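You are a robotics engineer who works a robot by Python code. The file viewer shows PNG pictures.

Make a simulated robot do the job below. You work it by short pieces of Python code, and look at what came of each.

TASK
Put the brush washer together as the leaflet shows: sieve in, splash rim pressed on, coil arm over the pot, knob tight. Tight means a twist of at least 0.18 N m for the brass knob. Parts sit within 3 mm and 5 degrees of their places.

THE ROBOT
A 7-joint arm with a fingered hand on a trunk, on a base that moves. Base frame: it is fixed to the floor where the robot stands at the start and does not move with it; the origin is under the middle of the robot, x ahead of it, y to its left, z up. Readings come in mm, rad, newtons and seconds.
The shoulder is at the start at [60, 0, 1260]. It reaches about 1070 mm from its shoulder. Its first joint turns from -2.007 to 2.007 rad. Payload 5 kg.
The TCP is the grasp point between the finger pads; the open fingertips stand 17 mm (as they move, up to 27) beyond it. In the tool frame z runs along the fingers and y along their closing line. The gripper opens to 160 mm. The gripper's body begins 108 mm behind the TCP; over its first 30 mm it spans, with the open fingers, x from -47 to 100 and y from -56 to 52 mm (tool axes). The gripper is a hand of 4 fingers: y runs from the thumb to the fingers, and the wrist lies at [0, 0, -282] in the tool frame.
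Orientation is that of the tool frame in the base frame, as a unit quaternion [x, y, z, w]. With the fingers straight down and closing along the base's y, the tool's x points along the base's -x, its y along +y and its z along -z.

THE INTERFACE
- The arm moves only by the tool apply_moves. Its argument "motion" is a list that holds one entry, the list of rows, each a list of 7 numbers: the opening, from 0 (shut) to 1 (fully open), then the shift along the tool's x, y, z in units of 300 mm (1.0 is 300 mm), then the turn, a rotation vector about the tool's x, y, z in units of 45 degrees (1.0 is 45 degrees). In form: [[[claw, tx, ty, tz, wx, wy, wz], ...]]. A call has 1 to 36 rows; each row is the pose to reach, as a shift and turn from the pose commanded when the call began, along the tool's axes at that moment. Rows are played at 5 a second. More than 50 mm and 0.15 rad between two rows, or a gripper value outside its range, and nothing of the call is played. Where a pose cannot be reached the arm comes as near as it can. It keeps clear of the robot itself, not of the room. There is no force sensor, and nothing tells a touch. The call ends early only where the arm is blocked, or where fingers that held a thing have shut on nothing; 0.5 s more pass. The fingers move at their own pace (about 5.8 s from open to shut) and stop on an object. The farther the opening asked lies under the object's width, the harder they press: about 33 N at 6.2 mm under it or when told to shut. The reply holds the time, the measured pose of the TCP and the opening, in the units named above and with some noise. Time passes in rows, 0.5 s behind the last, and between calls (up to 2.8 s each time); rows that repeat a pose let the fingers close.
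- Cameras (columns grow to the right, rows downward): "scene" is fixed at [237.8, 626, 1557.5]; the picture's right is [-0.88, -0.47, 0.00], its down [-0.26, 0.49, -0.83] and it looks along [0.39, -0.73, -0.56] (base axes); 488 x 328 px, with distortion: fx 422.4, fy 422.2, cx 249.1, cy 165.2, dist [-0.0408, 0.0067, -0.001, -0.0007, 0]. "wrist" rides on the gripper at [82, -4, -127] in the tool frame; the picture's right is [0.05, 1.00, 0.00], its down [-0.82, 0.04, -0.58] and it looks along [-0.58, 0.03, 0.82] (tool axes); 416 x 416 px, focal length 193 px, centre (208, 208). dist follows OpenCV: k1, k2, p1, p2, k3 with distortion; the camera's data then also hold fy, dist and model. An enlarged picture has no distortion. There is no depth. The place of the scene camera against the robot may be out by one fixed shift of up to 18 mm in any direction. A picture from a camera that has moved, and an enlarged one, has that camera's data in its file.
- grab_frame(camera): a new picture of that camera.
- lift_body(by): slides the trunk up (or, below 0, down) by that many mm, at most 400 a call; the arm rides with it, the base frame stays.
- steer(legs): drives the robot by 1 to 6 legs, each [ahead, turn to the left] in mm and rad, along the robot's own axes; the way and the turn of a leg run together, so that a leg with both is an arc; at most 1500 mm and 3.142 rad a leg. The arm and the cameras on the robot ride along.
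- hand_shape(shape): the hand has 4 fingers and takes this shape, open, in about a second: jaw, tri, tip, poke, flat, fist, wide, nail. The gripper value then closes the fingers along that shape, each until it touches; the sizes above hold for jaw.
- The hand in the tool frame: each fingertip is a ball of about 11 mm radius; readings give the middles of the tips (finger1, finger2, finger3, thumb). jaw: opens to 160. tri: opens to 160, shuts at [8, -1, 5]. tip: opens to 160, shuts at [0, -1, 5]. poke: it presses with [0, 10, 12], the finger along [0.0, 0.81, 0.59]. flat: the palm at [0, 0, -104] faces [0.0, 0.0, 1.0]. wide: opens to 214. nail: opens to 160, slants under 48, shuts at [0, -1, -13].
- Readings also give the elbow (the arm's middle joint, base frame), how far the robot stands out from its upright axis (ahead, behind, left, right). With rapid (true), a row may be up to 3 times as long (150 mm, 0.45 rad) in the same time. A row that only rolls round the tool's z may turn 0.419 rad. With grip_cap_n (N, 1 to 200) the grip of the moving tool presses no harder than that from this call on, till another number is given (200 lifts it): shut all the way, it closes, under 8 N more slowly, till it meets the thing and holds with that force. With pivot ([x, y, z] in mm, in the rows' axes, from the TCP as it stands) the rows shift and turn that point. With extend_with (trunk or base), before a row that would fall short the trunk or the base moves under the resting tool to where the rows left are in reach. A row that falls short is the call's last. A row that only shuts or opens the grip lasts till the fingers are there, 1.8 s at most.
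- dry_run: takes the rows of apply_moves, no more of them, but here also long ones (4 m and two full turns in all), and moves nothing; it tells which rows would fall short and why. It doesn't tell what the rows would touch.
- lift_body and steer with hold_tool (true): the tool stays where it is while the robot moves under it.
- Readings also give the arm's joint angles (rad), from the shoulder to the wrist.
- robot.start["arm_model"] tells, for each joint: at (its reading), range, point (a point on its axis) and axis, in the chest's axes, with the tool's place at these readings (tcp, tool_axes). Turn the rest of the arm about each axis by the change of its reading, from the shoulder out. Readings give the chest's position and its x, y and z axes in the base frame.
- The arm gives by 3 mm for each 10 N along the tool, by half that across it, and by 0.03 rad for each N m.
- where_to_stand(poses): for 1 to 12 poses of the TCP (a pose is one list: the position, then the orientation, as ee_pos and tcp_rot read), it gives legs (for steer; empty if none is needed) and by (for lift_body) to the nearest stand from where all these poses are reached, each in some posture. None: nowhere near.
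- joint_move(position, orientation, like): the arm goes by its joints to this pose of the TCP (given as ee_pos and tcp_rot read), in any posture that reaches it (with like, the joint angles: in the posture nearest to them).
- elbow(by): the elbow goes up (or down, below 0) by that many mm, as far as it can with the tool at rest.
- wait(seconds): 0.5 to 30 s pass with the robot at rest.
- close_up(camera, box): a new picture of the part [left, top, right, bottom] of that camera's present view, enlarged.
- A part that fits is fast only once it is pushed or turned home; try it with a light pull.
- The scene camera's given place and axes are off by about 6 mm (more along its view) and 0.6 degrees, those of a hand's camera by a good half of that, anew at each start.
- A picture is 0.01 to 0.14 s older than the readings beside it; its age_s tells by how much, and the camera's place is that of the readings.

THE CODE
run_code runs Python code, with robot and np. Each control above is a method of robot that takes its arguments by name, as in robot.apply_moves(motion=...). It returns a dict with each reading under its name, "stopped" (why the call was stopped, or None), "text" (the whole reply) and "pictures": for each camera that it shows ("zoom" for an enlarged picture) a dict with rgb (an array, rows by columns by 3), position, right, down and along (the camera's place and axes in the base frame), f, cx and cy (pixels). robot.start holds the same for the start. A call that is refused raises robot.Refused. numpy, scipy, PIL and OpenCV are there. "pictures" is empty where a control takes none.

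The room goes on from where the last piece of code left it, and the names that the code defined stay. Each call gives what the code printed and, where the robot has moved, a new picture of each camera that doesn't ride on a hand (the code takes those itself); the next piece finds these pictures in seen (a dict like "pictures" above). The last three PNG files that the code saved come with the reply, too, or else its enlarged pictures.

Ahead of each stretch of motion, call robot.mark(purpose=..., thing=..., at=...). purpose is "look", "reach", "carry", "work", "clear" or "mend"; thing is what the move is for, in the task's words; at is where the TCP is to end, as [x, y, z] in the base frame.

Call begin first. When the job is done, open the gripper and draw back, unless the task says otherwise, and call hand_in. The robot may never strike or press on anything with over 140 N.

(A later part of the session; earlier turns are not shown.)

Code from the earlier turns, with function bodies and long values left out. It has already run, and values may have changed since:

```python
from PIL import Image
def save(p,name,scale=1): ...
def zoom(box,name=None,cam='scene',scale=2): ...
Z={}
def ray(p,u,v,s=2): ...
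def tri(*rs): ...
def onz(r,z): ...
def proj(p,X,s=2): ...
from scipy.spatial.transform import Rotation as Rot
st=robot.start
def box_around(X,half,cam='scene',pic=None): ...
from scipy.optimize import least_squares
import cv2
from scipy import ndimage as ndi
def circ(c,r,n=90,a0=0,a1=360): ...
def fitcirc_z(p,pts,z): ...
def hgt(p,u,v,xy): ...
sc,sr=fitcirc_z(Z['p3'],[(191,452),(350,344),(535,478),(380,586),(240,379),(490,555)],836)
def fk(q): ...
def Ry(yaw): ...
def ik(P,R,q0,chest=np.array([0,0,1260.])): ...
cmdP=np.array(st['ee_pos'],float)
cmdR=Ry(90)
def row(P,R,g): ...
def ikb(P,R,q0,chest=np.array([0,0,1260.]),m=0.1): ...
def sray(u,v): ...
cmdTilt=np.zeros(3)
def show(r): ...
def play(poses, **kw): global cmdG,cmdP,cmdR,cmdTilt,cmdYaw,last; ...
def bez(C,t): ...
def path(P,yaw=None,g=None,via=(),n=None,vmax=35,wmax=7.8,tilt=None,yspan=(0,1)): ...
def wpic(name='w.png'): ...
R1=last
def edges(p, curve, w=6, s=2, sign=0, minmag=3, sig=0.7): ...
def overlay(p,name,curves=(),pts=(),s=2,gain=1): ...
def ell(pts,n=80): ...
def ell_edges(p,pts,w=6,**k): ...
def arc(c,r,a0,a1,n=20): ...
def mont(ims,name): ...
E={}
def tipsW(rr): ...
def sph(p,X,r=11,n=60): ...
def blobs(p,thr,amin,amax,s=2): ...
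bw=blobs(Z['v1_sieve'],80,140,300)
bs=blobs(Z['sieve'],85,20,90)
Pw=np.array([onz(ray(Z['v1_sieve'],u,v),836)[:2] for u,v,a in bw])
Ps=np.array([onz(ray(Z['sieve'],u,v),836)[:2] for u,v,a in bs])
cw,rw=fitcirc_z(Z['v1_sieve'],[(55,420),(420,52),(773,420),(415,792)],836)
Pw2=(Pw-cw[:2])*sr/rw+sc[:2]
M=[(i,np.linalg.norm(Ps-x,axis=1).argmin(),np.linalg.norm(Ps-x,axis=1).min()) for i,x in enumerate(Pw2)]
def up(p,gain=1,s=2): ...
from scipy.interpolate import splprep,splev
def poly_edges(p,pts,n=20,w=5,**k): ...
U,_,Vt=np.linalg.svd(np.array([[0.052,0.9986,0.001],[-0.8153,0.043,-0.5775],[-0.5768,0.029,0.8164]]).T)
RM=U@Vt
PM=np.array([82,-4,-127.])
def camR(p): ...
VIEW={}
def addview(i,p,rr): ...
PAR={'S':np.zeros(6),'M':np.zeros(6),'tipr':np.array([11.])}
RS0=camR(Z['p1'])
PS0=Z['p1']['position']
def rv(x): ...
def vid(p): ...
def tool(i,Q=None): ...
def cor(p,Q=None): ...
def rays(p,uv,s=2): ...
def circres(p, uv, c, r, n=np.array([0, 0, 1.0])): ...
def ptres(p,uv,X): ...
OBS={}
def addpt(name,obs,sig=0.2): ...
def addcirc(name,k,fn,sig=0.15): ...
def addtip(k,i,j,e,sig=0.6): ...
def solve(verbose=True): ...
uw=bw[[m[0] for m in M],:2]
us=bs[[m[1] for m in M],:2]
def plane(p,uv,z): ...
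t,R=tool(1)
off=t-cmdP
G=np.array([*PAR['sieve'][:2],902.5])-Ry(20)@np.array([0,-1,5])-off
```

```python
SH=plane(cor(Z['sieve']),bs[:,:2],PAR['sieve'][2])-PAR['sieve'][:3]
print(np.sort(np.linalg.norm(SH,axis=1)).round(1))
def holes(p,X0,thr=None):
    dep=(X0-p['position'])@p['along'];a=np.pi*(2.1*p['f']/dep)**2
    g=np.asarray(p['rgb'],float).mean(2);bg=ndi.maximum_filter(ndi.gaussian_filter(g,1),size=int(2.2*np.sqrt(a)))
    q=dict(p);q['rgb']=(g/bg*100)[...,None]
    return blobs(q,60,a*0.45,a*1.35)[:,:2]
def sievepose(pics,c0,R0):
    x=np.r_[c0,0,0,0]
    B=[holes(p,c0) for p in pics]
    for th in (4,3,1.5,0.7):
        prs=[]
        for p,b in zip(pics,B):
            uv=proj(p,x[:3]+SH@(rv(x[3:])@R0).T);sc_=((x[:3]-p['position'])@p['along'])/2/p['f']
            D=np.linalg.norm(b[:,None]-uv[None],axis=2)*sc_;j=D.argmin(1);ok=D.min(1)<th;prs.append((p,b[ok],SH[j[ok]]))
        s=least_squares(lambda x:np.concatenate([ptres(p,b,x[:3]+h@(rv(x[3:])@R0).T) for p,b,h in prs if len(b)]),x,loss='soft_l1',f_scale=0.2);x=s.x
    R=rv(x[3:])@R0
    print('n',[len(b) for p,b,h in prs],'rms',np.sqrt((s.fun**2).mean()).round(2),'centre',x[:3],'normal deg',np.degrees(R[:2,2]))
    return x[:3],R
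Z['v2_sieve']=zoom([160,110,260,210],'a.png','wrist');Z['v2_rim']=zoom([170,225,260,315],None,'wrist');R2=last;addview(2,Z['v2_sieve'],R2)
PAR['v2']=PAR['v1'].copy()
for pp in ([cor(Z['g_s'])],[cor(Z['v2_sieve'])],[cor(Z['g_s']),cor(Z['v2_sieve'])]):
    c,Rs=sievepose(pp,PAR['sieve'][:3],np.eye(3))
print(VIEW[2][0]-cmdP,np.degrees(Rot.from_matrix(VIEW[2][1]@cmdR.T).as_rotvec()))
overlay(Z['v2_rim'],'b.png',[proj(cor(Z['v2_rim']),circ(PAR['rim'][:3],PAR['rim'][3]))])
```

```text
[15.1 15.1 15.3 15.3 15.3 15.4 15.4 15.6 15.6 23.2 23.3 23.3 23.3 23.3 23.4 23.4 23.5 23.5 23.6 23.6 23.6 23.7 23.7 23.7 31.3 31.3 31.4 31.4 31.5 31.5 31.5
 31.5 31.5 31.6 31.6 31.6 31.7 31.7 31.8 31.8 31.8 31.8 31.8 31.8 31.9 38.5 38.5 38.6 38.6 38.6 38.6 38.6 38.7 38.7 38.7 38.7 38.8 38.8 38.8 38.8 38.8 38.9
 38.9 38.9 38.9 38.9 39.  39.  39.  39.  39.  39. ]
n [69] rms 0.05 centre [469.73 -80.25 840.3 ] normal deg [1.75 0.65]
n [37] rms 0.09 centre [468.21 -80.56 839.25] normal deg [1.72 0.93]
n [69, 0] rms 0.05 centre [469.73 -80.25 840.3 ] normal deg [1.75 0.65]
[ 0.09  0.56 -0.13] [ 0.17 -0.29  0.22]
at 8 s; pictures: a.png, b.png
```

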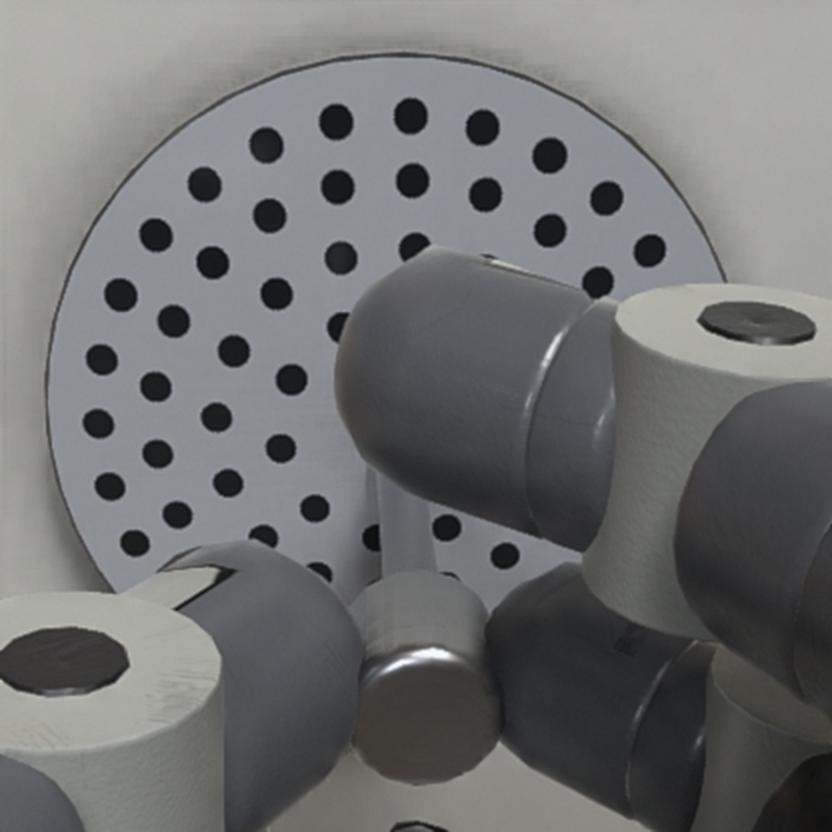

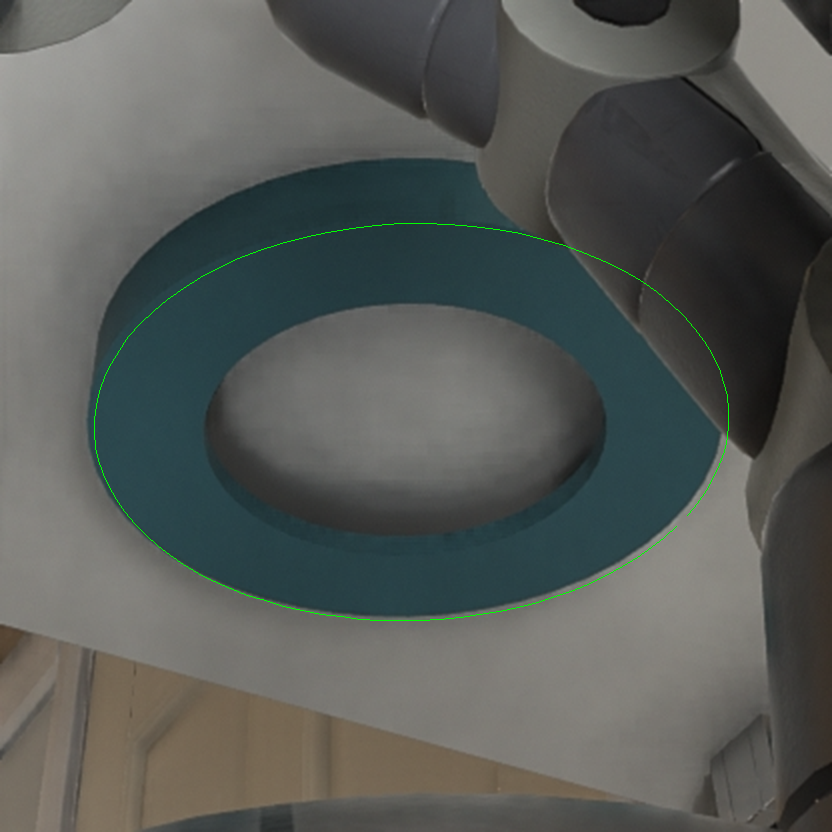

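```python
def model_edges(k,name,c,r,w=6,a0=0,a1=360,minmag=1.5,n=80,th=(3,1.5,1.0),**kw):
    e=edges(Z[k],proj(cor(Z[k]),circ(c,r,n,a0,a1)),w,minmag=minmag,**kw)
    p=cor(Z[k]);dep=(np.array(c)-p['position'])@p['along'];sc_=dep/2/p['f']
    x=np.r_[c[:2],r]
    for t in th:
        x=least_squares(lambda x:np.r_[circres(p,e,np.r_[x[:2],c[2]],x[2])/sc_,(x[2]-r)*3],x,loss='cauchy').x
        e=e[np.abs(circres(p,e,np.r_[x[:2],c[2]],x[2]))/sc_<t]
    E[k,name]=e;print(k,name,len(e),x);return e
model_edges('v2_rim','rimo',PAR['rim'][:3],PAR['rim'][3],10);model_edges('v2_rim','rimi',PAR['rim'][:3],PAR['rim'][4],10)
for k in ('v2_rim',):
    addcirc('rimo',k,lambda Q:(Q['rim'][:3],Q['rim'][3]));addcirc('rimi',k,lambda Q:(Q['rim'][:3],Q['rim'][4]))
solve()
c,Rs=sievepose([cor(Z['g_s']),cor(Z['v2_sieve'])],c,Rs)
svT=cmdR.T@(c-cmdP);svR=cmdR.T@Rs;print(svT)
def level(n): return np.cross(n,[0,0,1.])
tilt=level(Rs[:,2]);Rn=Rot.from_rotvec(tilt).as_matrix()@Ry(20)
T=PAR['pot'][:3]+[0,0,16]-Rn@svT
ps=path(T,20,0,via=[cmdP+[0,0,110],[520,-67,1045]],tilt=tilt,n=13)
for p in ps: print(p[0],round(np.linalg.norm(p[0][:2]-T[:2])),round(p[0][2]-svT[2]-5-925))
```

```text
v2_rim rimo 62 [ 548.96 -246.25   55.16]
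v2_rim rimi 76 [ 549.   -246.23   35.07]
S [ -3.91   6.12 -10.35  -0.33   0.2    0.37] +- [2.26 2.61 2.46 0.06 0.06 0.14]
M [-3.59 -0.46 -2.5  -0.05 -0.01 -0.11] +- [0.87 0.35 1.08 0.08 0.08 0.12]
tipr [10.96] +- [0.21]
v0 [-0.18  0.17 -0.44  0.06  0.04  0.01] +- [0.42 0.43 0.44 0.08 0.07 0.08]
v1 [-0.96  0.15 -0.07 -0.04  0.07 -0.02] +- [0.44 0.35 0.36 0.07 0.08 0.08]
rim [ 551.12 -247.27  843.84   55.04   34.95] +- [0.53 0.53 0.84 0.14 0.09]
sieve [469.57 -82.86 834.67  45.26 905.75] +- [0.56 0.73 0.83 0.14 0.99]
knobtop [ 435.4  -236.72  850.3 ] +- [0.59 0.57 0.88]
hole [ 679.9  -331.44  848.74] +- [0.86 0.7  0.98]
bc1 [ 717.63 -368.13  831.3 ] +- [1.08 0.85 1.09]
bc2 [ 370.77 -339.78  830.56] +- [0.97 0.83 1.31]
pot [652.53 -30.42 921.29  47.03] +- [0.76 0.91 0.93 0.15]
v2 [ 0.14 -0.41  0.5  -0.02 -0.03  0.02] +- [0.38 0.37 0.39 0.07 0.08 0.08]
{'hole/w2': 0.21, 'hole/v1_rim': 0.27, 'bc1/blk': 0.18, 'bc1/v1_rim': 0.16, 'bc2/p3': 0.73, 'bc2/w1': 0.81, '_c1/h1': 0.21, '_c1/v1_c1': 0.2, '_c2/h1': 0.4, '_c2/v1_c1': 0.35, 'tip0/v1_tips': 0.27, 'tip1/v1_tips': 0.27, 'tip2/v1_tips': 0.29, 'tip3/v1_tips': 0.5, 'tip0/h1': 0.21, 'tip1/h1': 0.37, 'tip2/h1': 0.3, 'tip3/h1': 0.43, 'poti/v1_pot': 0.57}
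n [69, 36] rms 0.16 centre [470.14 -82.65 836.18] normal deg [1.6  0.71]
[-1.54  0.69 70.69]
[468.98 -81.43 911.1 ] 188 -90
[469.4  -81.31 923.76] 187 -77
[471.47 -80.72 944.75] 185 -56
[477.78 -78.94 971.09] 178 -30
[490.41 -75.35 995.06] 165 -6
[ 510.57  -69.63 1012.51] 144 12
[ 535.48  -62.54 1021.26] 118 21
[ 561.76  -55.06 1023.37] 91 23
[ 588.08  -47.56 1021.37] 64 21
[ 613.86  -40.21 1016.88] 37 16
[ 633.66  -34.56 1012.21] 16 12
[ 645.46  -31.2  1009.04] 4 8
[ 649.37  -30.08 1007.93] 0 7
at 8 s; pictures: none, as the robot has not moved
```

```python
def solve(verbose=True,iters=12):
    keys=list(PAR);sz=np.cumsum([0]+[len(PAR[k]) for k in keys])
    def un(x): return {k:x[sz[i]:sz[i+1]] for i,k in enumerate(keys)}
    def parts(Q):
        cache={}
        def C(k):
            if k not in cache: cache[k]=cor(Z[k],Q)
            return cache[k]
        return {k:f(Q,C) for k,(f,s) in OBS.items()}
    RD={i:Rot.from_quat(v[2]['tcp_rot']).as_matrix() for i,v in VIEW.items()}
    def small(R): return np.array([R[2,1]-R[1,2],R[0,2]-R[2,0],R[1,0]-R[0,1]])/2
    def res(x):
        Q=un(x);o=[v/OBS[k][1] for k,v in parts(Q).items()]
        o+=[Q['S']/np.array([12,12,12,.6,.6,.6]),Q['M']/np.array([3.5,3.5,3.5,.35,.35,.35]),(Q['tipr']-11)/.5]
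        for i,v in VIEW.items():
            t,R=tool(i,Q);o+=[Q['v%s'%i]/np.array([.5,.5,.5,.1,.1,.1]),(t-v[2]['ee_pos'])/.7,np.degrees(small(R@RD[i].T))/.15]
        return np.concatenate(o)
    x=np.concatenate([PAR[k] for k in keys]).astype(float)
    for it in range(iters):
        r0=res(x);J=np.stack([(res(x+1e-4*np.eye(len(x))[i])-r0)/1e-4 for i in range(len(x))],1)
        wgt=1/np.sqrt(1+(r0/2)**2);H=J.T@(J*wgt[:,None])+1e-4*np.eye(len(x));dx=-np.linalg.solve(H,J.T@(wgt*r0));x=x+dx
        if np.abs(dx).max()<0.02: break
    PAR.update(un(x));sd=un(np.sqrt(np.diag(np.linalg.inv(H))))
    print('iters',it,'last step',np.abs(dx).max().round(3),'chi2',(res(x)**2).sum().round(1))
    if verbose:
        for k in keys:
            if not k.startswith('_') and (verbose is True or k in verbose): print(k,PAR[k],'+-',sd[k])
        print({'/'.join(k):round(float(np.sqrt((v**2).mean())),2) for k,v in parts(PAR).items() if np.sqrt((v**2).mean())>0.25})
solve()
overlay(Z['v1_pot'],'a.png',[proj(cor(Z['v1_pot']),circ(PAR['pot'][:3],PAR['pot'][3]))],[E['v1_pot','poti']],gain=1.5)
```

```text
iters 3 last step 0.007 chi2 201.3
S [ -4.36   5.87 -10.36  -0.33   0.2    0.39] +- [2.07 2.5  2.37 0.06 0.06 0.13]
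M [-3.6  -0.46 -2.49 -0.05 -0.02 -0.12] +- [0.84 0.34 1.05 0.07 0.07 0.11]
tipr [10.96] +- [0.21]
v0 [-0.21  0.22 -0.5   0.06  0.04  0.  ] +- [0.4  0.4  0.4  0.07 0.07 0.08]
v1 [-1.09  0.11 -0.04 -0.04  0.06 -0.01] +- [0.36 0.33 0.34 0.07 0.07 0.08]
rim [ 551.06 -247.25  843.88   55.03   34.94] +- [0.49 0.5  0.82 0.13 0.09]
sieve [469.45 -82.89 834.72  45.26 905.79] +- [0.49 0.7  0.8  0.13 0.97]
knobtop [ 435.34 -236.73  850.36] +- [0.55 0.56 0.86]
hole [ 679.88 -331.39  848.76] +- [0.8  0.66 0.95]
bc1 [ 717.63 -368.06  831.32] +- [1.02 0.81 1.06]
bc2 [ 370.76 -339.77  830.63] +- [0.87 0.81 1.24]
pot [652.36 -30.39 921.34  47.02] +- [0.68 0.87 0.9  0.14]
v2 [ 0.09 -0.42  0.52 -0.02 -0.02  0.01] +- [0.34 0.34 0.35 0.07 0.07 0.08]
{'hole/v1_rim': 0.26, 'bc2/p3': 0.73, 'bc2/w1': 0.83, '_c2/h1': 0.4, '_c2/v1_c1': 0.35, 'tip0/v1_tips': 0.26, 'tip1/v1_tips': 0.27, 'tip2/v1_tips': 0.29, 'tip3/v1_tips': 0.5, 'tip1/h1': 0.37, 'tip2/h1': 0.29, 'tip3/h1': 0.42, 'poti/v1_pot': 0.58}
at 8 s; pictures: a.png
```

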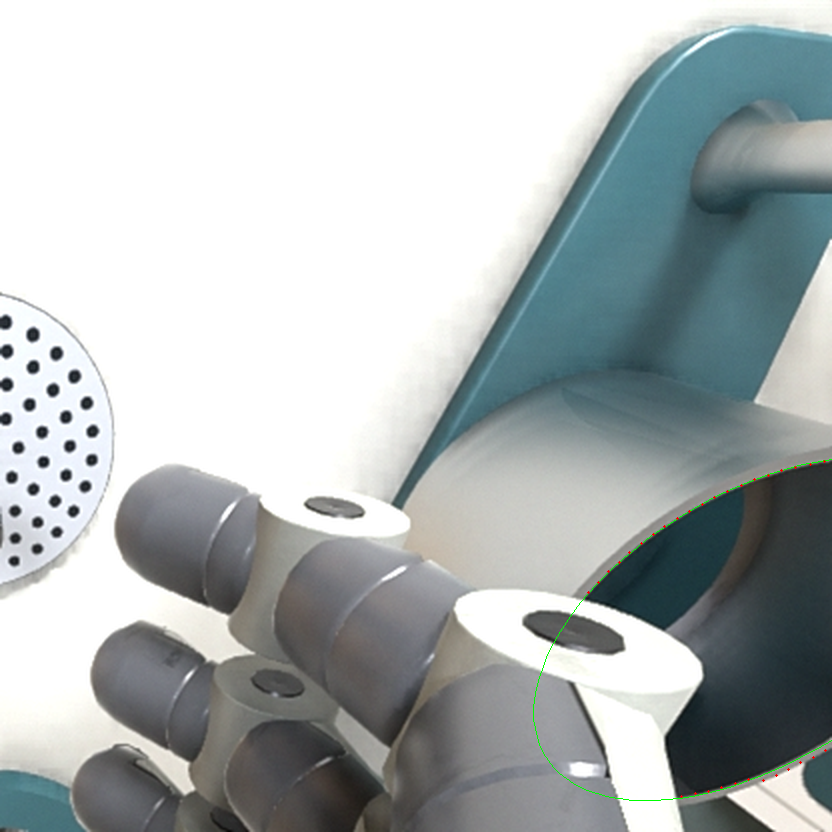

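```python
SH=plane(cor(Z['sieve']),bs[:,:2],PAR['sieve'][2])-PAR['sieve'][:3]
c,Rs=sievepose([cor(Z['g_s']),cor(Z['v2_sieve'])],c,Rs)
svT=cmdR.T@(c-cmdP);svR=cmdR.T@Rs
tilt=level(Rs[:,2]);Rn=Rot.from_rotvec(tilt).as_matrix()@Ry(20)
T=PAR['pot'][:3]+[0,0,17]-Rn@svT
robot.mark(purpose='carry',thing='sieve',at=[float(T[0]),float(T[1]),938.])
r=play(path(T,20,0,via=[cmdP+[0,0,110],[520,-67,1045]],tilt=tilt,n=15))
w=wpic('a.png');R3=last;addview(3,w,R3)
Z['s3']=zoom([190,165,260,222],'b.png');Z['v3']=zoom([150,100,270,220],'c.png','wrist')
```

```text
n [69, 36] rms 0.15 centre [470.04 -82.68 836.22] normal deg [1.62 0.67]
t 10.8 stopped None pos [649.6, -29.9, 1009.6] err [0.32 0.07 0.65] roterr deg [-0.17  0.15  0.11] grip 1.5
  tips [[30.2, 1.4, 3.8], [-0.5, 19.0, 8.0], [-30.0, 0.9, 4.8], [0.1, -13.8, 3.3]] q [0.445, 0.749, 0.534, 1.663, -0.73, 0.972, -0.326] chest [0.2, -0.6, 1259.6]
at 11 s; pictures: scene, a.png, b.png, c.png
```

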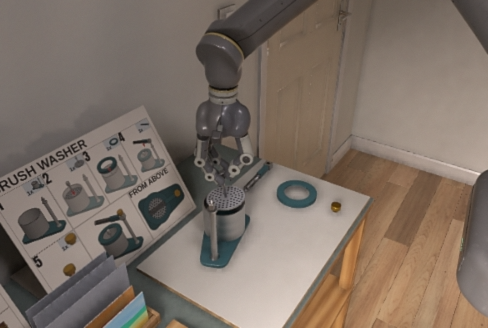

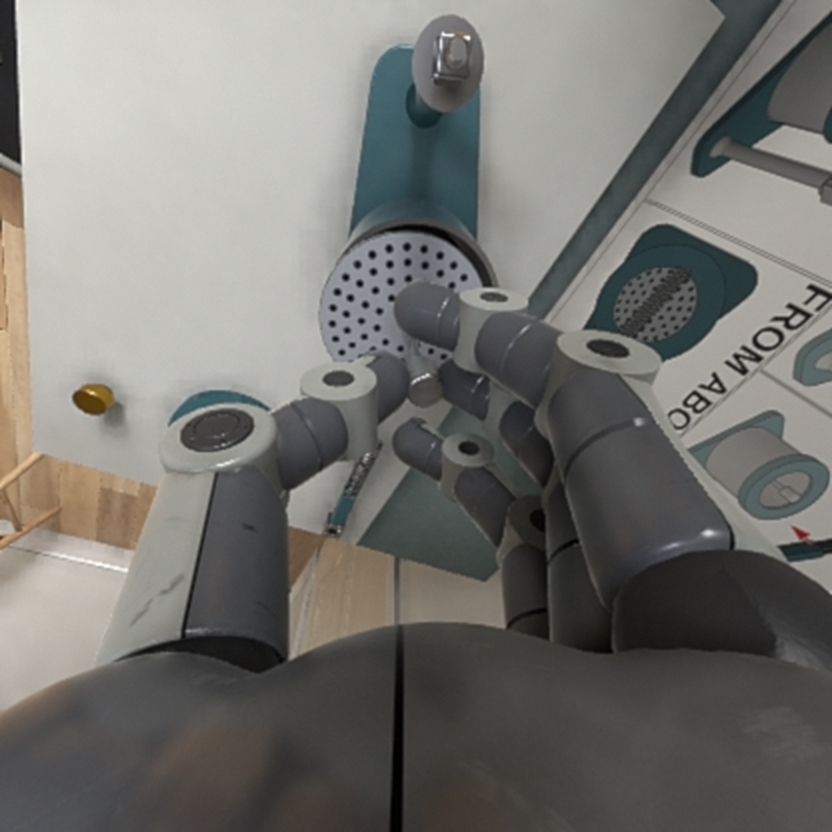

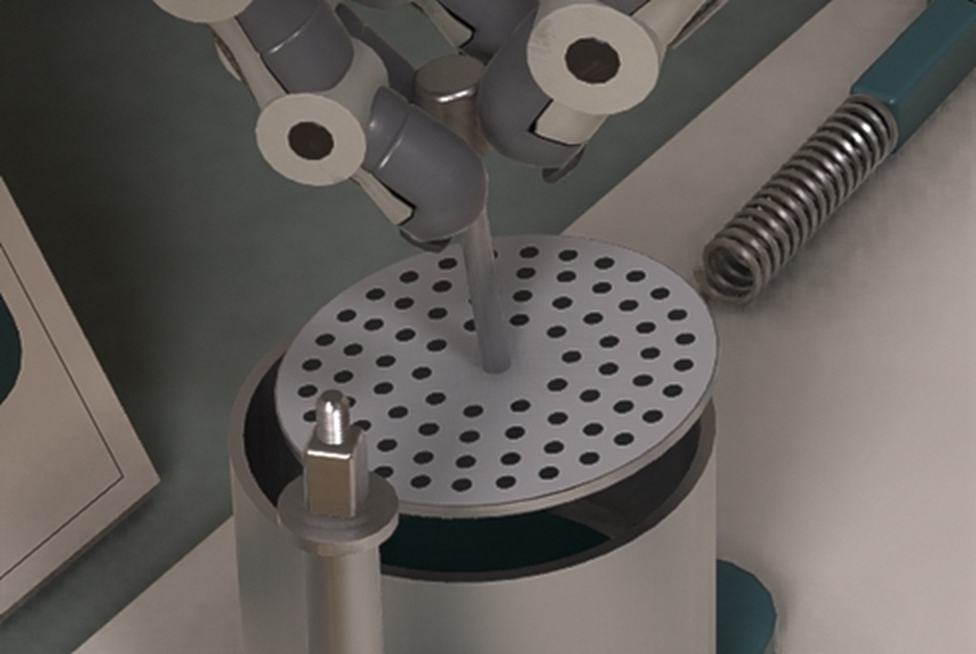

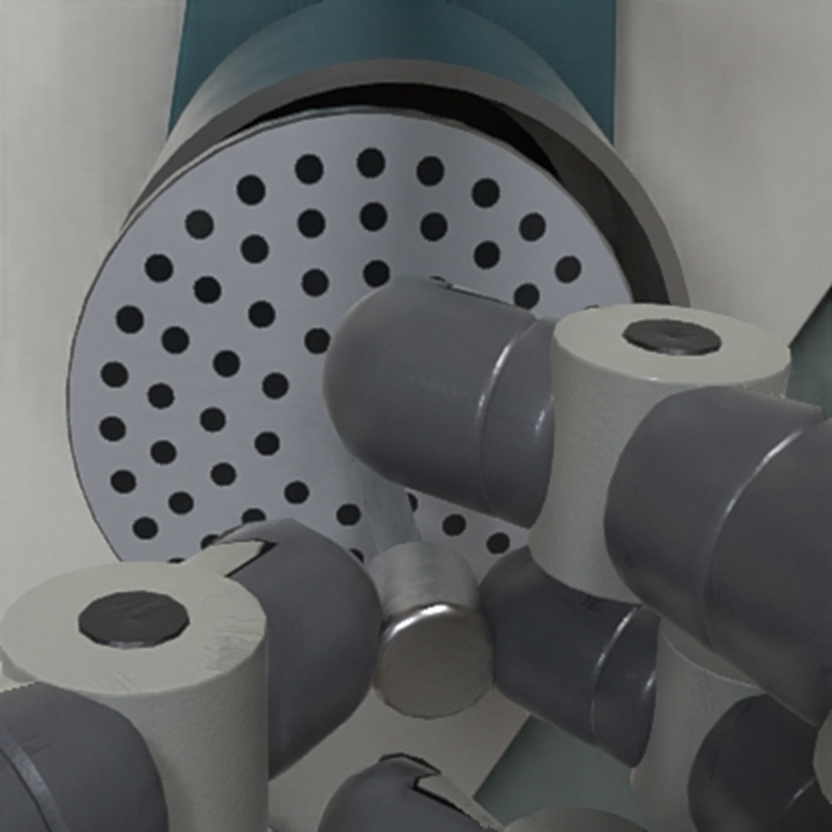

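```python
Z['v3_post']=zoom([190,0,260,70],'a.png','wrist');Z['v3_knob']=zoom([22,175,72,225],'b.png','wrist');Z['v3_arm']=zoom([145,222,195,272],None,'wrist')
mont([up(Z['v3_knob']),up(Z['v3_arm'])],'b.png')
up(Z['post2']).save('c.png')
ctop=cmdP+cmdR@np.array([0,2.5,5.5])
Rg=Rot.from_rotvec(np.cross([0,0,1.],cmdR[:,1])*np.radians(7.5)).as_matrix()
cg=ctop-Rg[:,2]*65.5;print(cg)
for pp in ([cor(Z['s3'])],[cor(Z['v3'])],[cor(Z['s3']),cor(Z['v3'])]):
    c,Rs=sievepose(pp,cg,Rg)
```

```text
[643.76 -31.97 938.58]
n [61] rms 0.05 centre [647.   -31.79 937.7 ] normal deg [5.81 2.13]
n [38] rms 0.07 centre [647.73 -32.26 937.71] normal deg [6.16 2.22]
n [61, 38] rms 0.12 centre [647.65 -32.68 936.84] normal deg [5.82 2.23]
at 11 s; pictures: a.png, b.png, c.png
```

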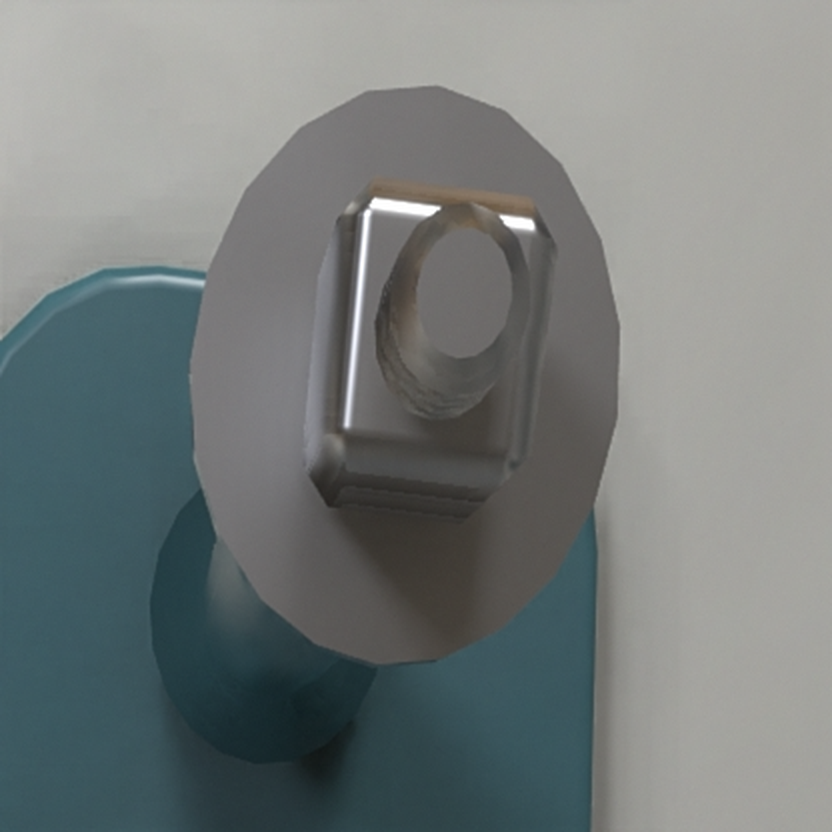

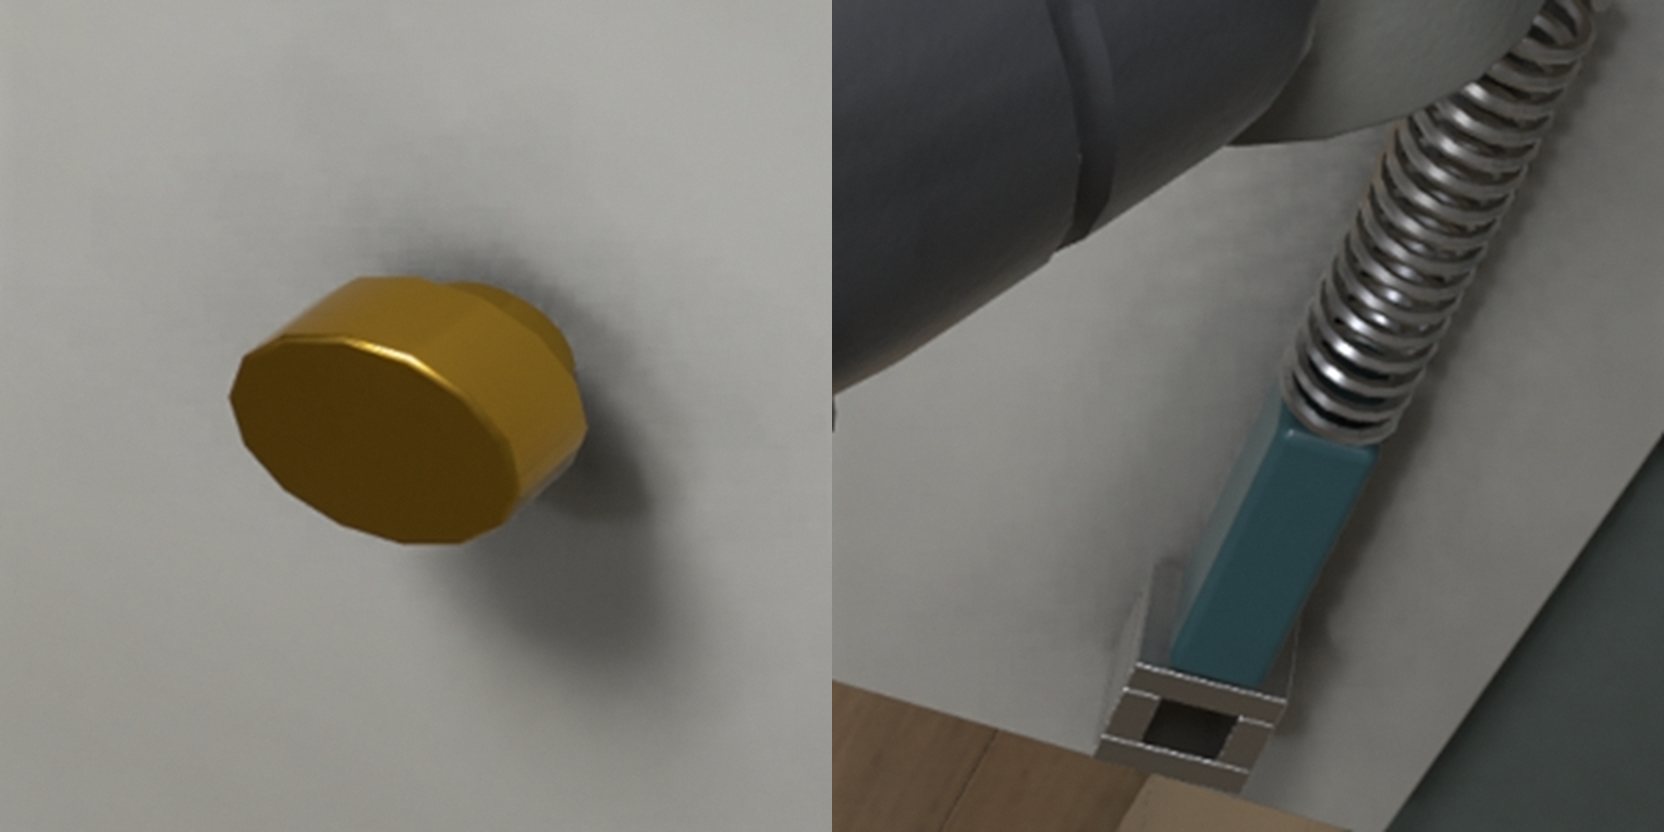

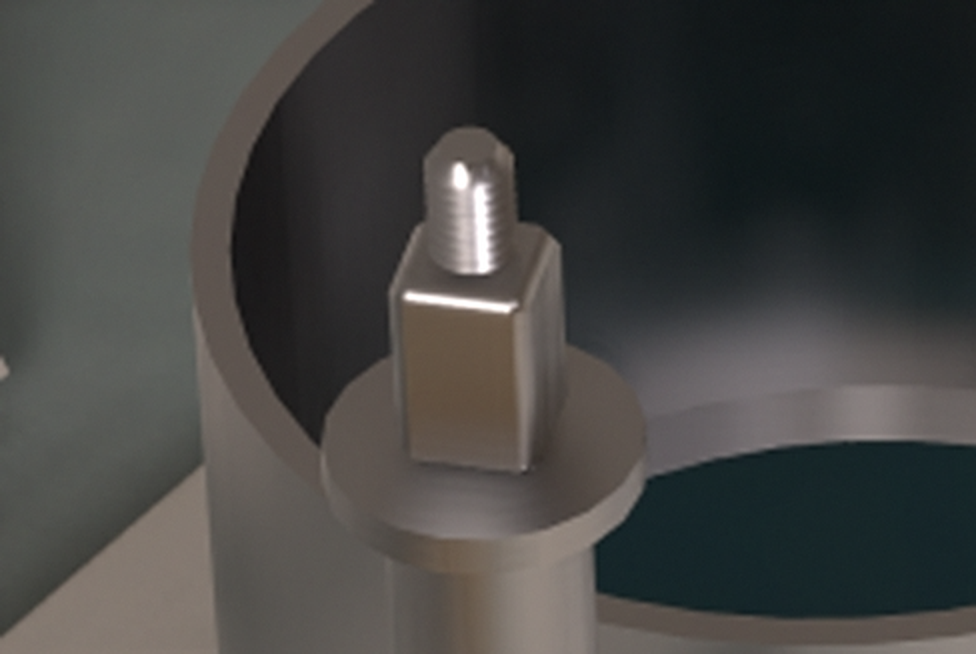

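```python
addpt('knobtop',{'v3_knob':(374,441)},0.3);addpt('hole',{'v3_arm':(359,728)},0.3)
E['v3_post','col']=ell_edges(Z['v3_post'],[(190,375),(247,188),(400,87),(560,165),(620,360),(560,570),(410,663),(255,598)],5,minmag=2)
E['post2','col']=np.r_[poly_edges(Z['post2'],[(385,359),(345,385),(324,425)],10),poly_edges(Z['post2'],[(572,346),(615,368),(642,410)],10),poly_edges(Z['post2'],[(400,525),(480,540),(560,526),(615,497)],14,minmag=1)]
PAR['post']=np.array([624,60,980,11,1005.])
for k in ('v3_post','post2'): addcirc('col',k,lambda Q:(Q['post'][:3],Q['post'][3]))
OBS['stud','post2']=(lambda Q,C:ptres(C('post2'),np.array([469,146.]),Q['post'][[0,1,4]]),0.2)
OBS['stud','v3']=(lambda Q,C:ptres(C('v3_post'),np.array([464,292.]),Q['post'][[0,1,4]]),0.1)
E['v3','poti']=poly_edges(Z['v3'],[(250,121),(320,93),(400,82),(480,94),(560,133),(625,200),(668,295)],30)
addcirc('poti','v3',lambda Q:(Q['pot'][:3],Q['pot'][3]))
E['v3','poto']=poly_edges(Z['v3'],[(220,113),(300,74),(400,59),(480,69),(560,104),(635,175),(689,290)],30,minmag=1)
PAR['poto']=np.array([50.])
model_edges('pot','poto',PAR['pot'][:3],50,5)
for k in ('v3','pot'): addcirc('poto',k,lambda Q:(Q['pot'][:3],Q['poto'][0]))
def addsieve(name,ks,c,R):
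    PAR[name]=np.r_[c,0,0,0]
    for k in ks:
        p=cor(Z[k]);b=holes(p,c);uv=proj(p,c+SH@R.T);sc_=((c-p['position'])@p['along'])/2/p['f']
        D=np.linalg.norm(b[:,None]-uv[None],axis=2)*sc_;ok=D.min(1)<0.7;h=SH[D.argmin(1)[ok]]
        OBS[name,k]=(lambda Q,C,k=k,b=b[ok],h=h:ptres(C(k),b,Q[name][:3]+h@(rv(Q[name][3:])@R).T),0.5)
addsieve('sv3',['s3','v3'],c,Rs)
addpt('_c5',{'s3':(593,60),'v3':(134,616)});addpt('_c6',{'s3':(311,140),'v3':(672,336)})
solve()
c=PAR['sv3'][:3];Rs3=rv(PAR['sv3'][3:])@Rs
p=cor(Z['pot'])
for uv in [(480,471),(480,437)]:
    print([(z,round(np.linalg.norm(onz(ray(p,*uv),z)[:2]-PAR['pot'][:2]),1)) for z in (855,858,861,864,867,870)])
p=cor(Z['v1_pot'])
for uv in [(743,510),(768,515),(715,583)]:
    print([(z,round(np.linalg.norm(onz(ray(p,*uv),z)[:2]-PAR['pot'][:2]),1)) for z in (855,858,861,864,867,870)])
up(Z['pot'],2.5).save('a.png');up(Z['s3'],3).save('b.png');up(Z['v1_pot'],3,4).crop((1100,850,1664,1664)).save('c.png')
```

```text
pot poto 74 [652.27 -30.37  50.05]
iters 3 last step 0.007 chi2 239.3
S [ -3.24   5.17 -10.58  -0.32   0.24   0.37] +- [1.49 1.54 1.59 0.05 0.05 0.09]
M [-3.91 -0.54 -2.29 -0.11  0.03 -0.07] +- [0.7  0.31 0.85 0.06 0.07 0.09]
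tipr [10.99] +- [0.2]
v0 [-0.23  0.3  -0.49  0.05  0.04 -0.01] +- [0.39 0.4  0.39 0.07 0.06 0.07]
v1 [-0.97 -0.05 -0.09 -0.08  0.12  0.02] +- [0.29 0.28 0.29 0.06 0.06 0.06]
rim [ 551.   -247.32  843.76   54.98   34.91] +- [0.43 0.47 0.78 0.09 0.06]
sieve [469.55 -83.14 834.6   45.22 905.67] +- [0.45 0.6  0.77 0.09 0.92]
knobtop [ 435.16 -236.63  850.57] +- [0.51 0.54 0.79]
hole [ 679.88 -331.6   848.35] +- [0.58 0.58 0.88]
bc1 [ 717.43 -368.24  830.95] +- [0.81 0.73 1.01]
bc2 [ 370.72 -339.59  830.69] +- [0.8  0.8  1.21]
pot [652.47 -30.95 920.9   46.94] +- [0.43 0.63 0.82 0.09]
v2 [ 0.15 -0.48  0.59 -0.04 -0.02  0.02] +- [0.31 0.31 0.34 0.07 0.07 0.08]
v3 [-0.55 -0.03  0.11  0.06 -0.06 -0.02] +- [0.35 0.34 0.31 0.06 0.07 0.06]
post [ 621.65   64.51  981.2    10.98 1006.24] +- [0.49 0.7  0.85 0.05 0.88]
poto [50.05] +- [0.09]
sv3 [647.35 -32.52 937.07   0.1    0.05  -0.01] +- [0.42 0.66 0.85 0.24 0.22 0.15]
{'hole/v1_rim': 0.26, 'bc2/p3': 0.77, 'bc2/w1': 0.87, '_c2/h1': 0.4, '_c2/v1_c1': 0.35, 'tip2/v1_tips': 0.31, 'tip3/v1_tips': 0.5, 'tip1/h1': 0.37, 'tip2/h1': 0.28, 'tip3/h1': 0.41, 'poti/v1_pot': 0.6}
[(855, np.float64(53.1)), (858, np.float64(49.5)), (861, np.float64(45.9)), (864, np.float64(42.3)), (867, np.float64(38.6)), (870, np.float64(35.0))]
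[(855, np.float64(60.4)), (858, np.float64(56.8)), (861, np.float64(53.1)), (864, np.float64(49.4)), (867, np.float64(45.8)), (870, np.float64(42.1))]
[(855, np.float64(47.7)), (858, np.float64(45.1)), (861, np.float64(42.7)), (864, np.float64(40.3)), (867, np.float64(38.1)), (870, np.float64(36.0))]
[(855, np.float64(55.6)), (858, np.float64(52.8)), (861, np.float64(50.1)), (864, np.float64(47.5)), (867, np.float64(44.9)), (870, np.float64(42.4))]
[(855, np.float64(51.4)), (858, np.float64(48.1)), (861, np.float64(44.9)), (864, np.float64(41.7)), (867, np.float64(38.5)), (870, np.float64(35.4))]
at 11 s; pictures: a.png, b.png, c.png
```

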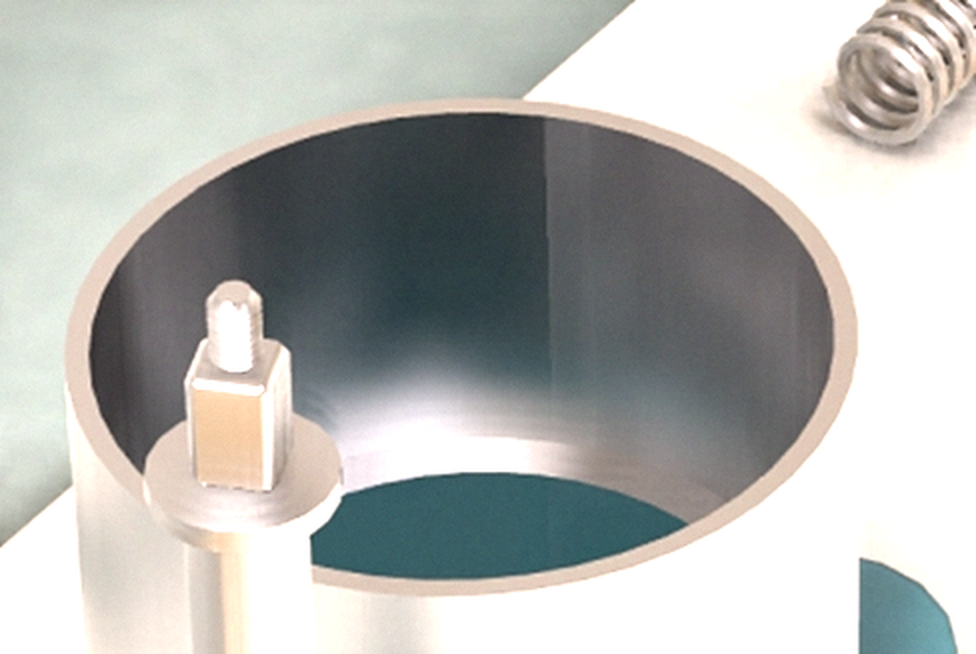

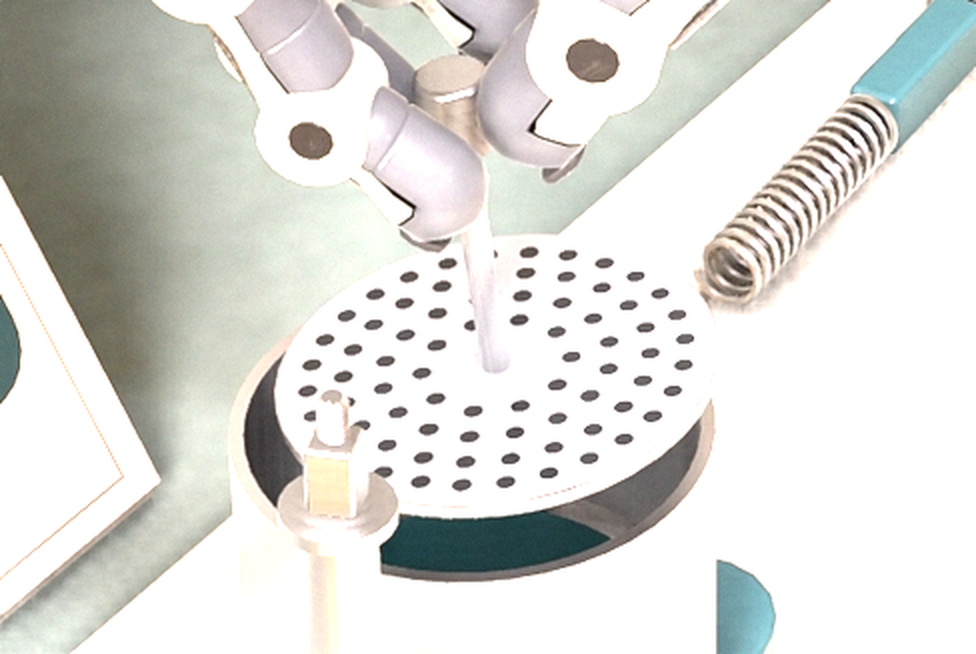

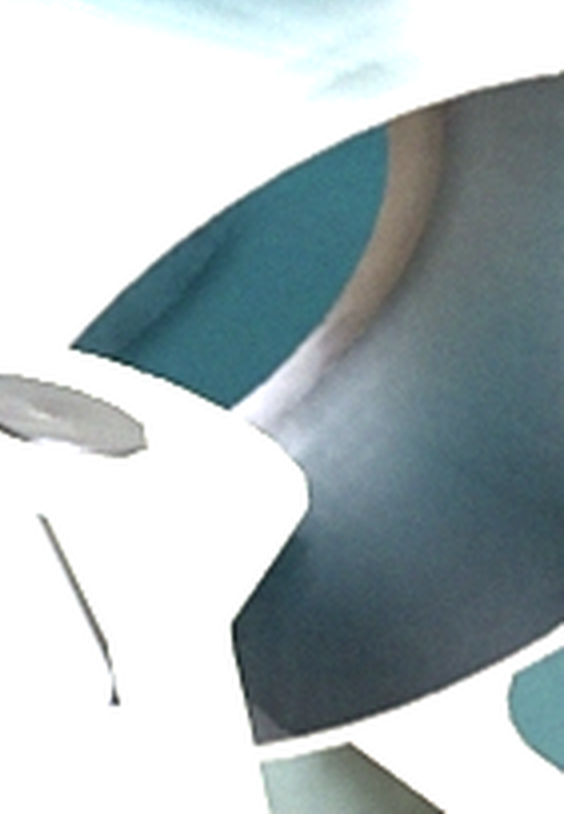

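```python
svT=cmdR.T@(c-cmdP);svR=cmdR.T@Rs3
tilt=cmdTilt+level(Rs3[:,2]);Rn=Rot.from_rotvec(tilt).as_matrix()@Ry(20)
T=PAR['pot'][:3]+[0,0,9]-Rn@svT;print(T,np.degrees(tilt))
r=play(path(T,20,0,tilt=tilt,n=4))
w=wpic(None);R4=last;addview(4,w,R4)
Z['s4']=zoom([190,165,260,222],'b.png');Z['v4']=zoom([150,100,270,220],'c.png','wrist')
for pp in ([cor(Z['s4'])],[cor(Z['v4'])],[cor(Z['s4']),cor(Z['v4'])]):
    c4,Rs4=sievepose(pp,cmdP+cmdR@svT,cmdR@svR)
```

```text
[ 647.05  -31.06 1001.64] [ 2.8  -7.49  0.  ]
t 12.0 stopped None pos [647.4, -30.6, 1001.3] err [ 0.35  0.46 -0.34] roterr deg [-0.25 -0.05  0.15] grip 0.9
  tips [[30.2, 1.4, 3.8], [-0.4, 18.3, 7.6], [-30.0, 0.9, 4.8], [-0.2, -15.1, 4.4]] q [0.504, 0.709, 0.555, 1.78, -0.691, 0.764, -0.255] chest [-0.2, -0.6, 1259.6]
n [57] rms 0.05 centre [652.85 -30.48 930.36] normal deg [-1.5  -0.53]
n [37] rms 0.08 centre [652.64 -32.25 930.53] normal deg [-1.58 -0.47]
n [57, 12] rms 0.24 centre [653.92 -32.29 928.69] normal deg [-1.69 -0.45]
at 12 s; pictures: scene, b.png, c.png
```

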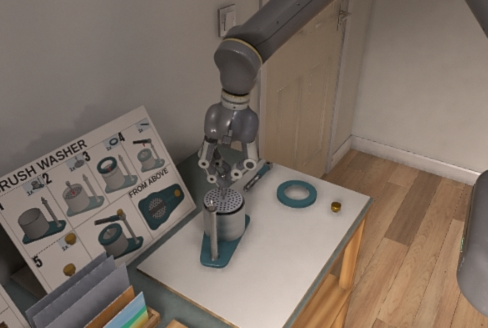

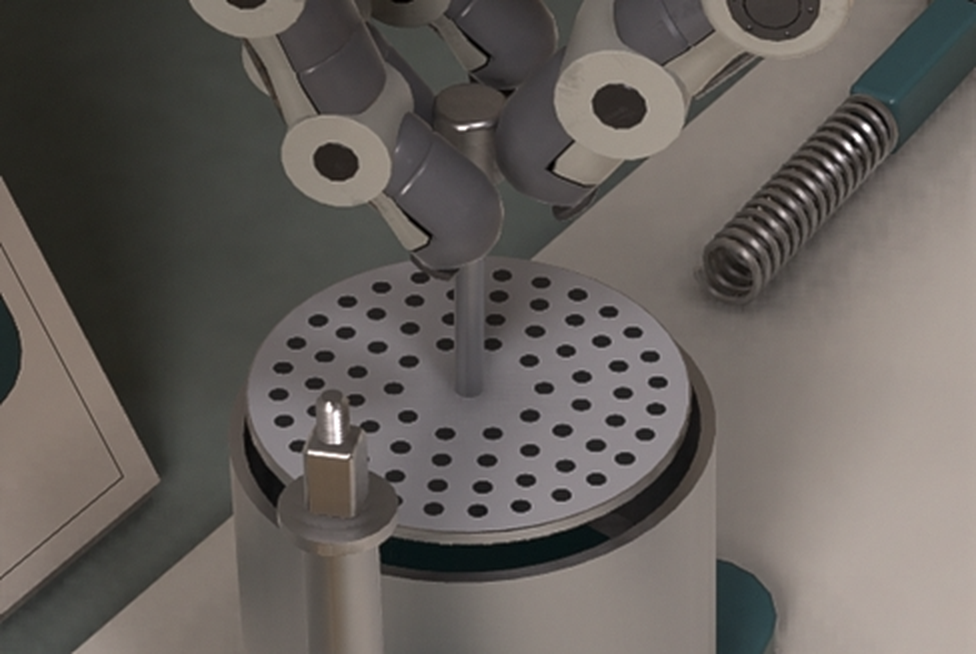

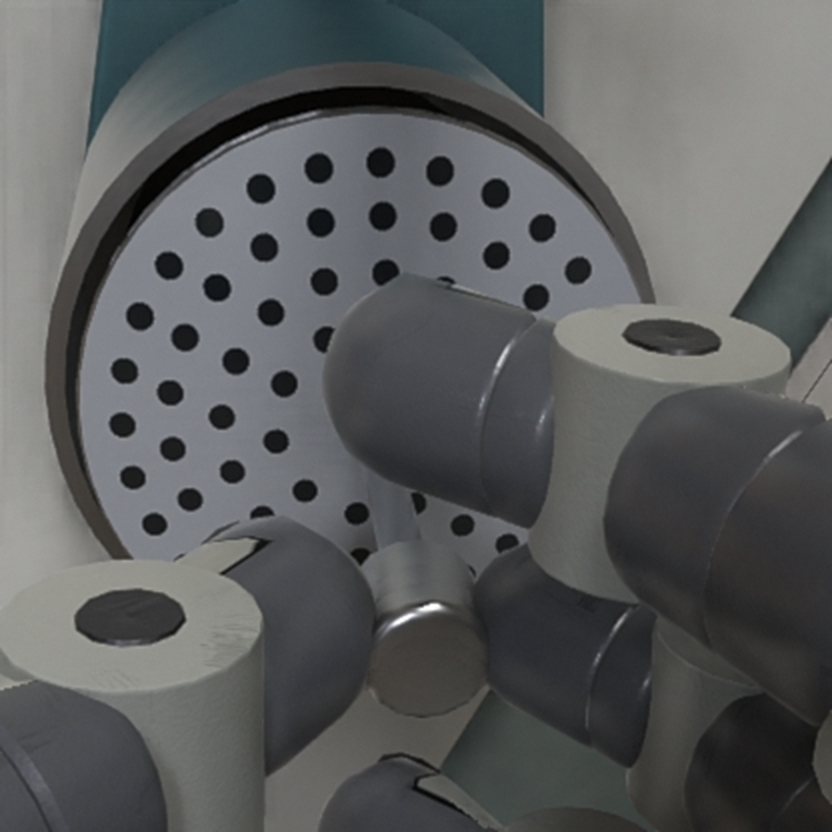

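```python
E['v4','poto']=poly_edges(Z['v4'],[(85,520),(55,450),(45,375),(60,290),(110,190),(190,115),(280,75),(360,62),(450,74),(530,112),(600,180),(650,280)],50,minmag=1)
addcirc('poto','v4',lambda Q:(Q['pot'][:3],Q['poto'][0]))
solve(['v4','pot'])
c4,Rs4=sievepose([cor(Z['s4']),cor(Z['v4'])],cmdP+cmdR@svT,cmdR@svR)
addsieve('sv4',['s4','v4'],c4,Rs4)
solve(['v4','pot','sv4','M','S','post'])
for i,rr in ((1,R1),(2,R2),(3,R3),(4,R4)): print(i,tool(i)[0],rr['ee_pos'],VIEW[i][0])
```

```text
iters 3 last step 0.012 chi2 255.6
pot [652.38 -31.3  920.77  46.91] +- [0.39 0.6  0.8  0.08]
v4 [ 0.4   1.31 -0.46  0.02  0.02  0.02] +- [0.29 0.3  0.36 0.08 0.08 0.08]
{'hole/v1_rim': 0.26, 'bc2/p3': 0.76, 'bc2/w1': 0.87, '_c2/h1': 0.4, '_c2/v1_c1': 0.35, 'tip0/v1_tips': 0.26, 'tip2/v1_tips': 0.31, 'tip3/v1_tips': 0.5, 'tip1/h1': 0.38, 'tip2/h1': 0.28, 'tip3/h1': 0.42, 'poti/v1_pot': 0.6}
n [57, 37] rms 0.09 centre [652.98 -31.04 929.98] normal deg [-1.46 -0.52]
iters 1 last step 0.01 chi2 260.6
S [ -2.79   4.82 -10.94  -0.32   0.24   0.33] +- [1.38 1.34 1.43 0.05 0.05 0.08]
M [-4.01 -0.53 -2.15 -0.12  0.04 -0.04] +- [0.66 0.3  0.8  0.06 0.07 0.08]
pot [652.4  -31.25 920.81  46.93] +- [0.39 0.58 0.79 0.08]
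post [ 621.66   64.2   981.08   10.98 1006.1 ] +- [0.45 0.64 0.81 0.05 0.84]
v4 [ 0.37  1.29 -0.44  0.03  0.01  0.02] +- [0.28 0.29 0.33 0.08 0.08 0.08]
sv4 [652.98 -30.99 930.03   0.    -0.03   0.04] +- [0.4  0.62 0.83 0.25 0.23 0.16]
{'hole/v1_rim': 0.25, 'bc2/p3': 0.76, 'bc2/w1': 0.86, '_c2/h1': 0.41, '_c2/v1_c1': 0.35, 'tip0/v1_tips': 0.26, 'tip2/v1_tips': 0.31, 'tip3/v1_tips': 0.49, 'tip1/h1': 0.37, 'tip2/h1': 0.28, 'tip3/h1': 0.42, 'poti/v1_pot': 0.6}
1 [470.89 -89.32 964.55] [469.4, -89.1, 964.9] [471.91 -89.17 964.66]
2 [469.16 -81.44 907.37] [468.7, -81.8, 907.5] [469.05 -80.88 906.74]
3 [ 650.39  -29.67 1009.34] [649.6, -29.9, 1009.6] [ 651.03  -29.37 1009.26]
4 [ 647.16  -31.01 1002.35] [647.4, -30.6, 1001.3] [ 646.79  -32.3  1002.79]
at 12 s; pictures: none, as the robot has not moved
```

```python
c=PAR['sv4'][:3];svT=cmdR.T@(c-cmdP);svR=cmdR.T@Rs4
tilt=cmdTilt+0.7*level(Rs4[:,2]);Rn=Rot.from_rotvec(tilt).as_matrix()@Ry(20)
T=np.r_[PAR['pot'][:2],869.0]-Rn@svT;print(T)
r=play(path(T,20,0,tilt=tilt,n=8))
w=wpic(None);R5=last;addview(5,w,R5)
Z['s5']=zoom([190,165,260,222],'b.png');Z['v5']=zoom([130,70,290,230],'c.png','wrist')
c5,Rs5=sievepose([cor(Z['v5'])],cmdP+cmdR@svT,cmdR@svR)
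```

```text
[647.74 -30.86 940.71]
t 13.9 stopped None pos [648.6, -30.8, 942.4] err [0.86 0.06 1.69] roterr deg [-0.24  0.02  0.22] grip 0.7
  tips [[30.2, 1.4, 3.8], [-0.4, 18.3, 7.6], [-30.0, 0.9, 4.8], [-0.2, -15.1, 4.4]] q [0.442, 0.817, 0.48, 1.754, -0.724, 0.682, -0.192] chest [-0.1, -0.6, 1259.7]
n [7] rms 0.08 centre [652.69 -31.2  870.88] normal deg [ 1.31 -0.22]
at 14 s; pictures: scene, b.png, c.png
```

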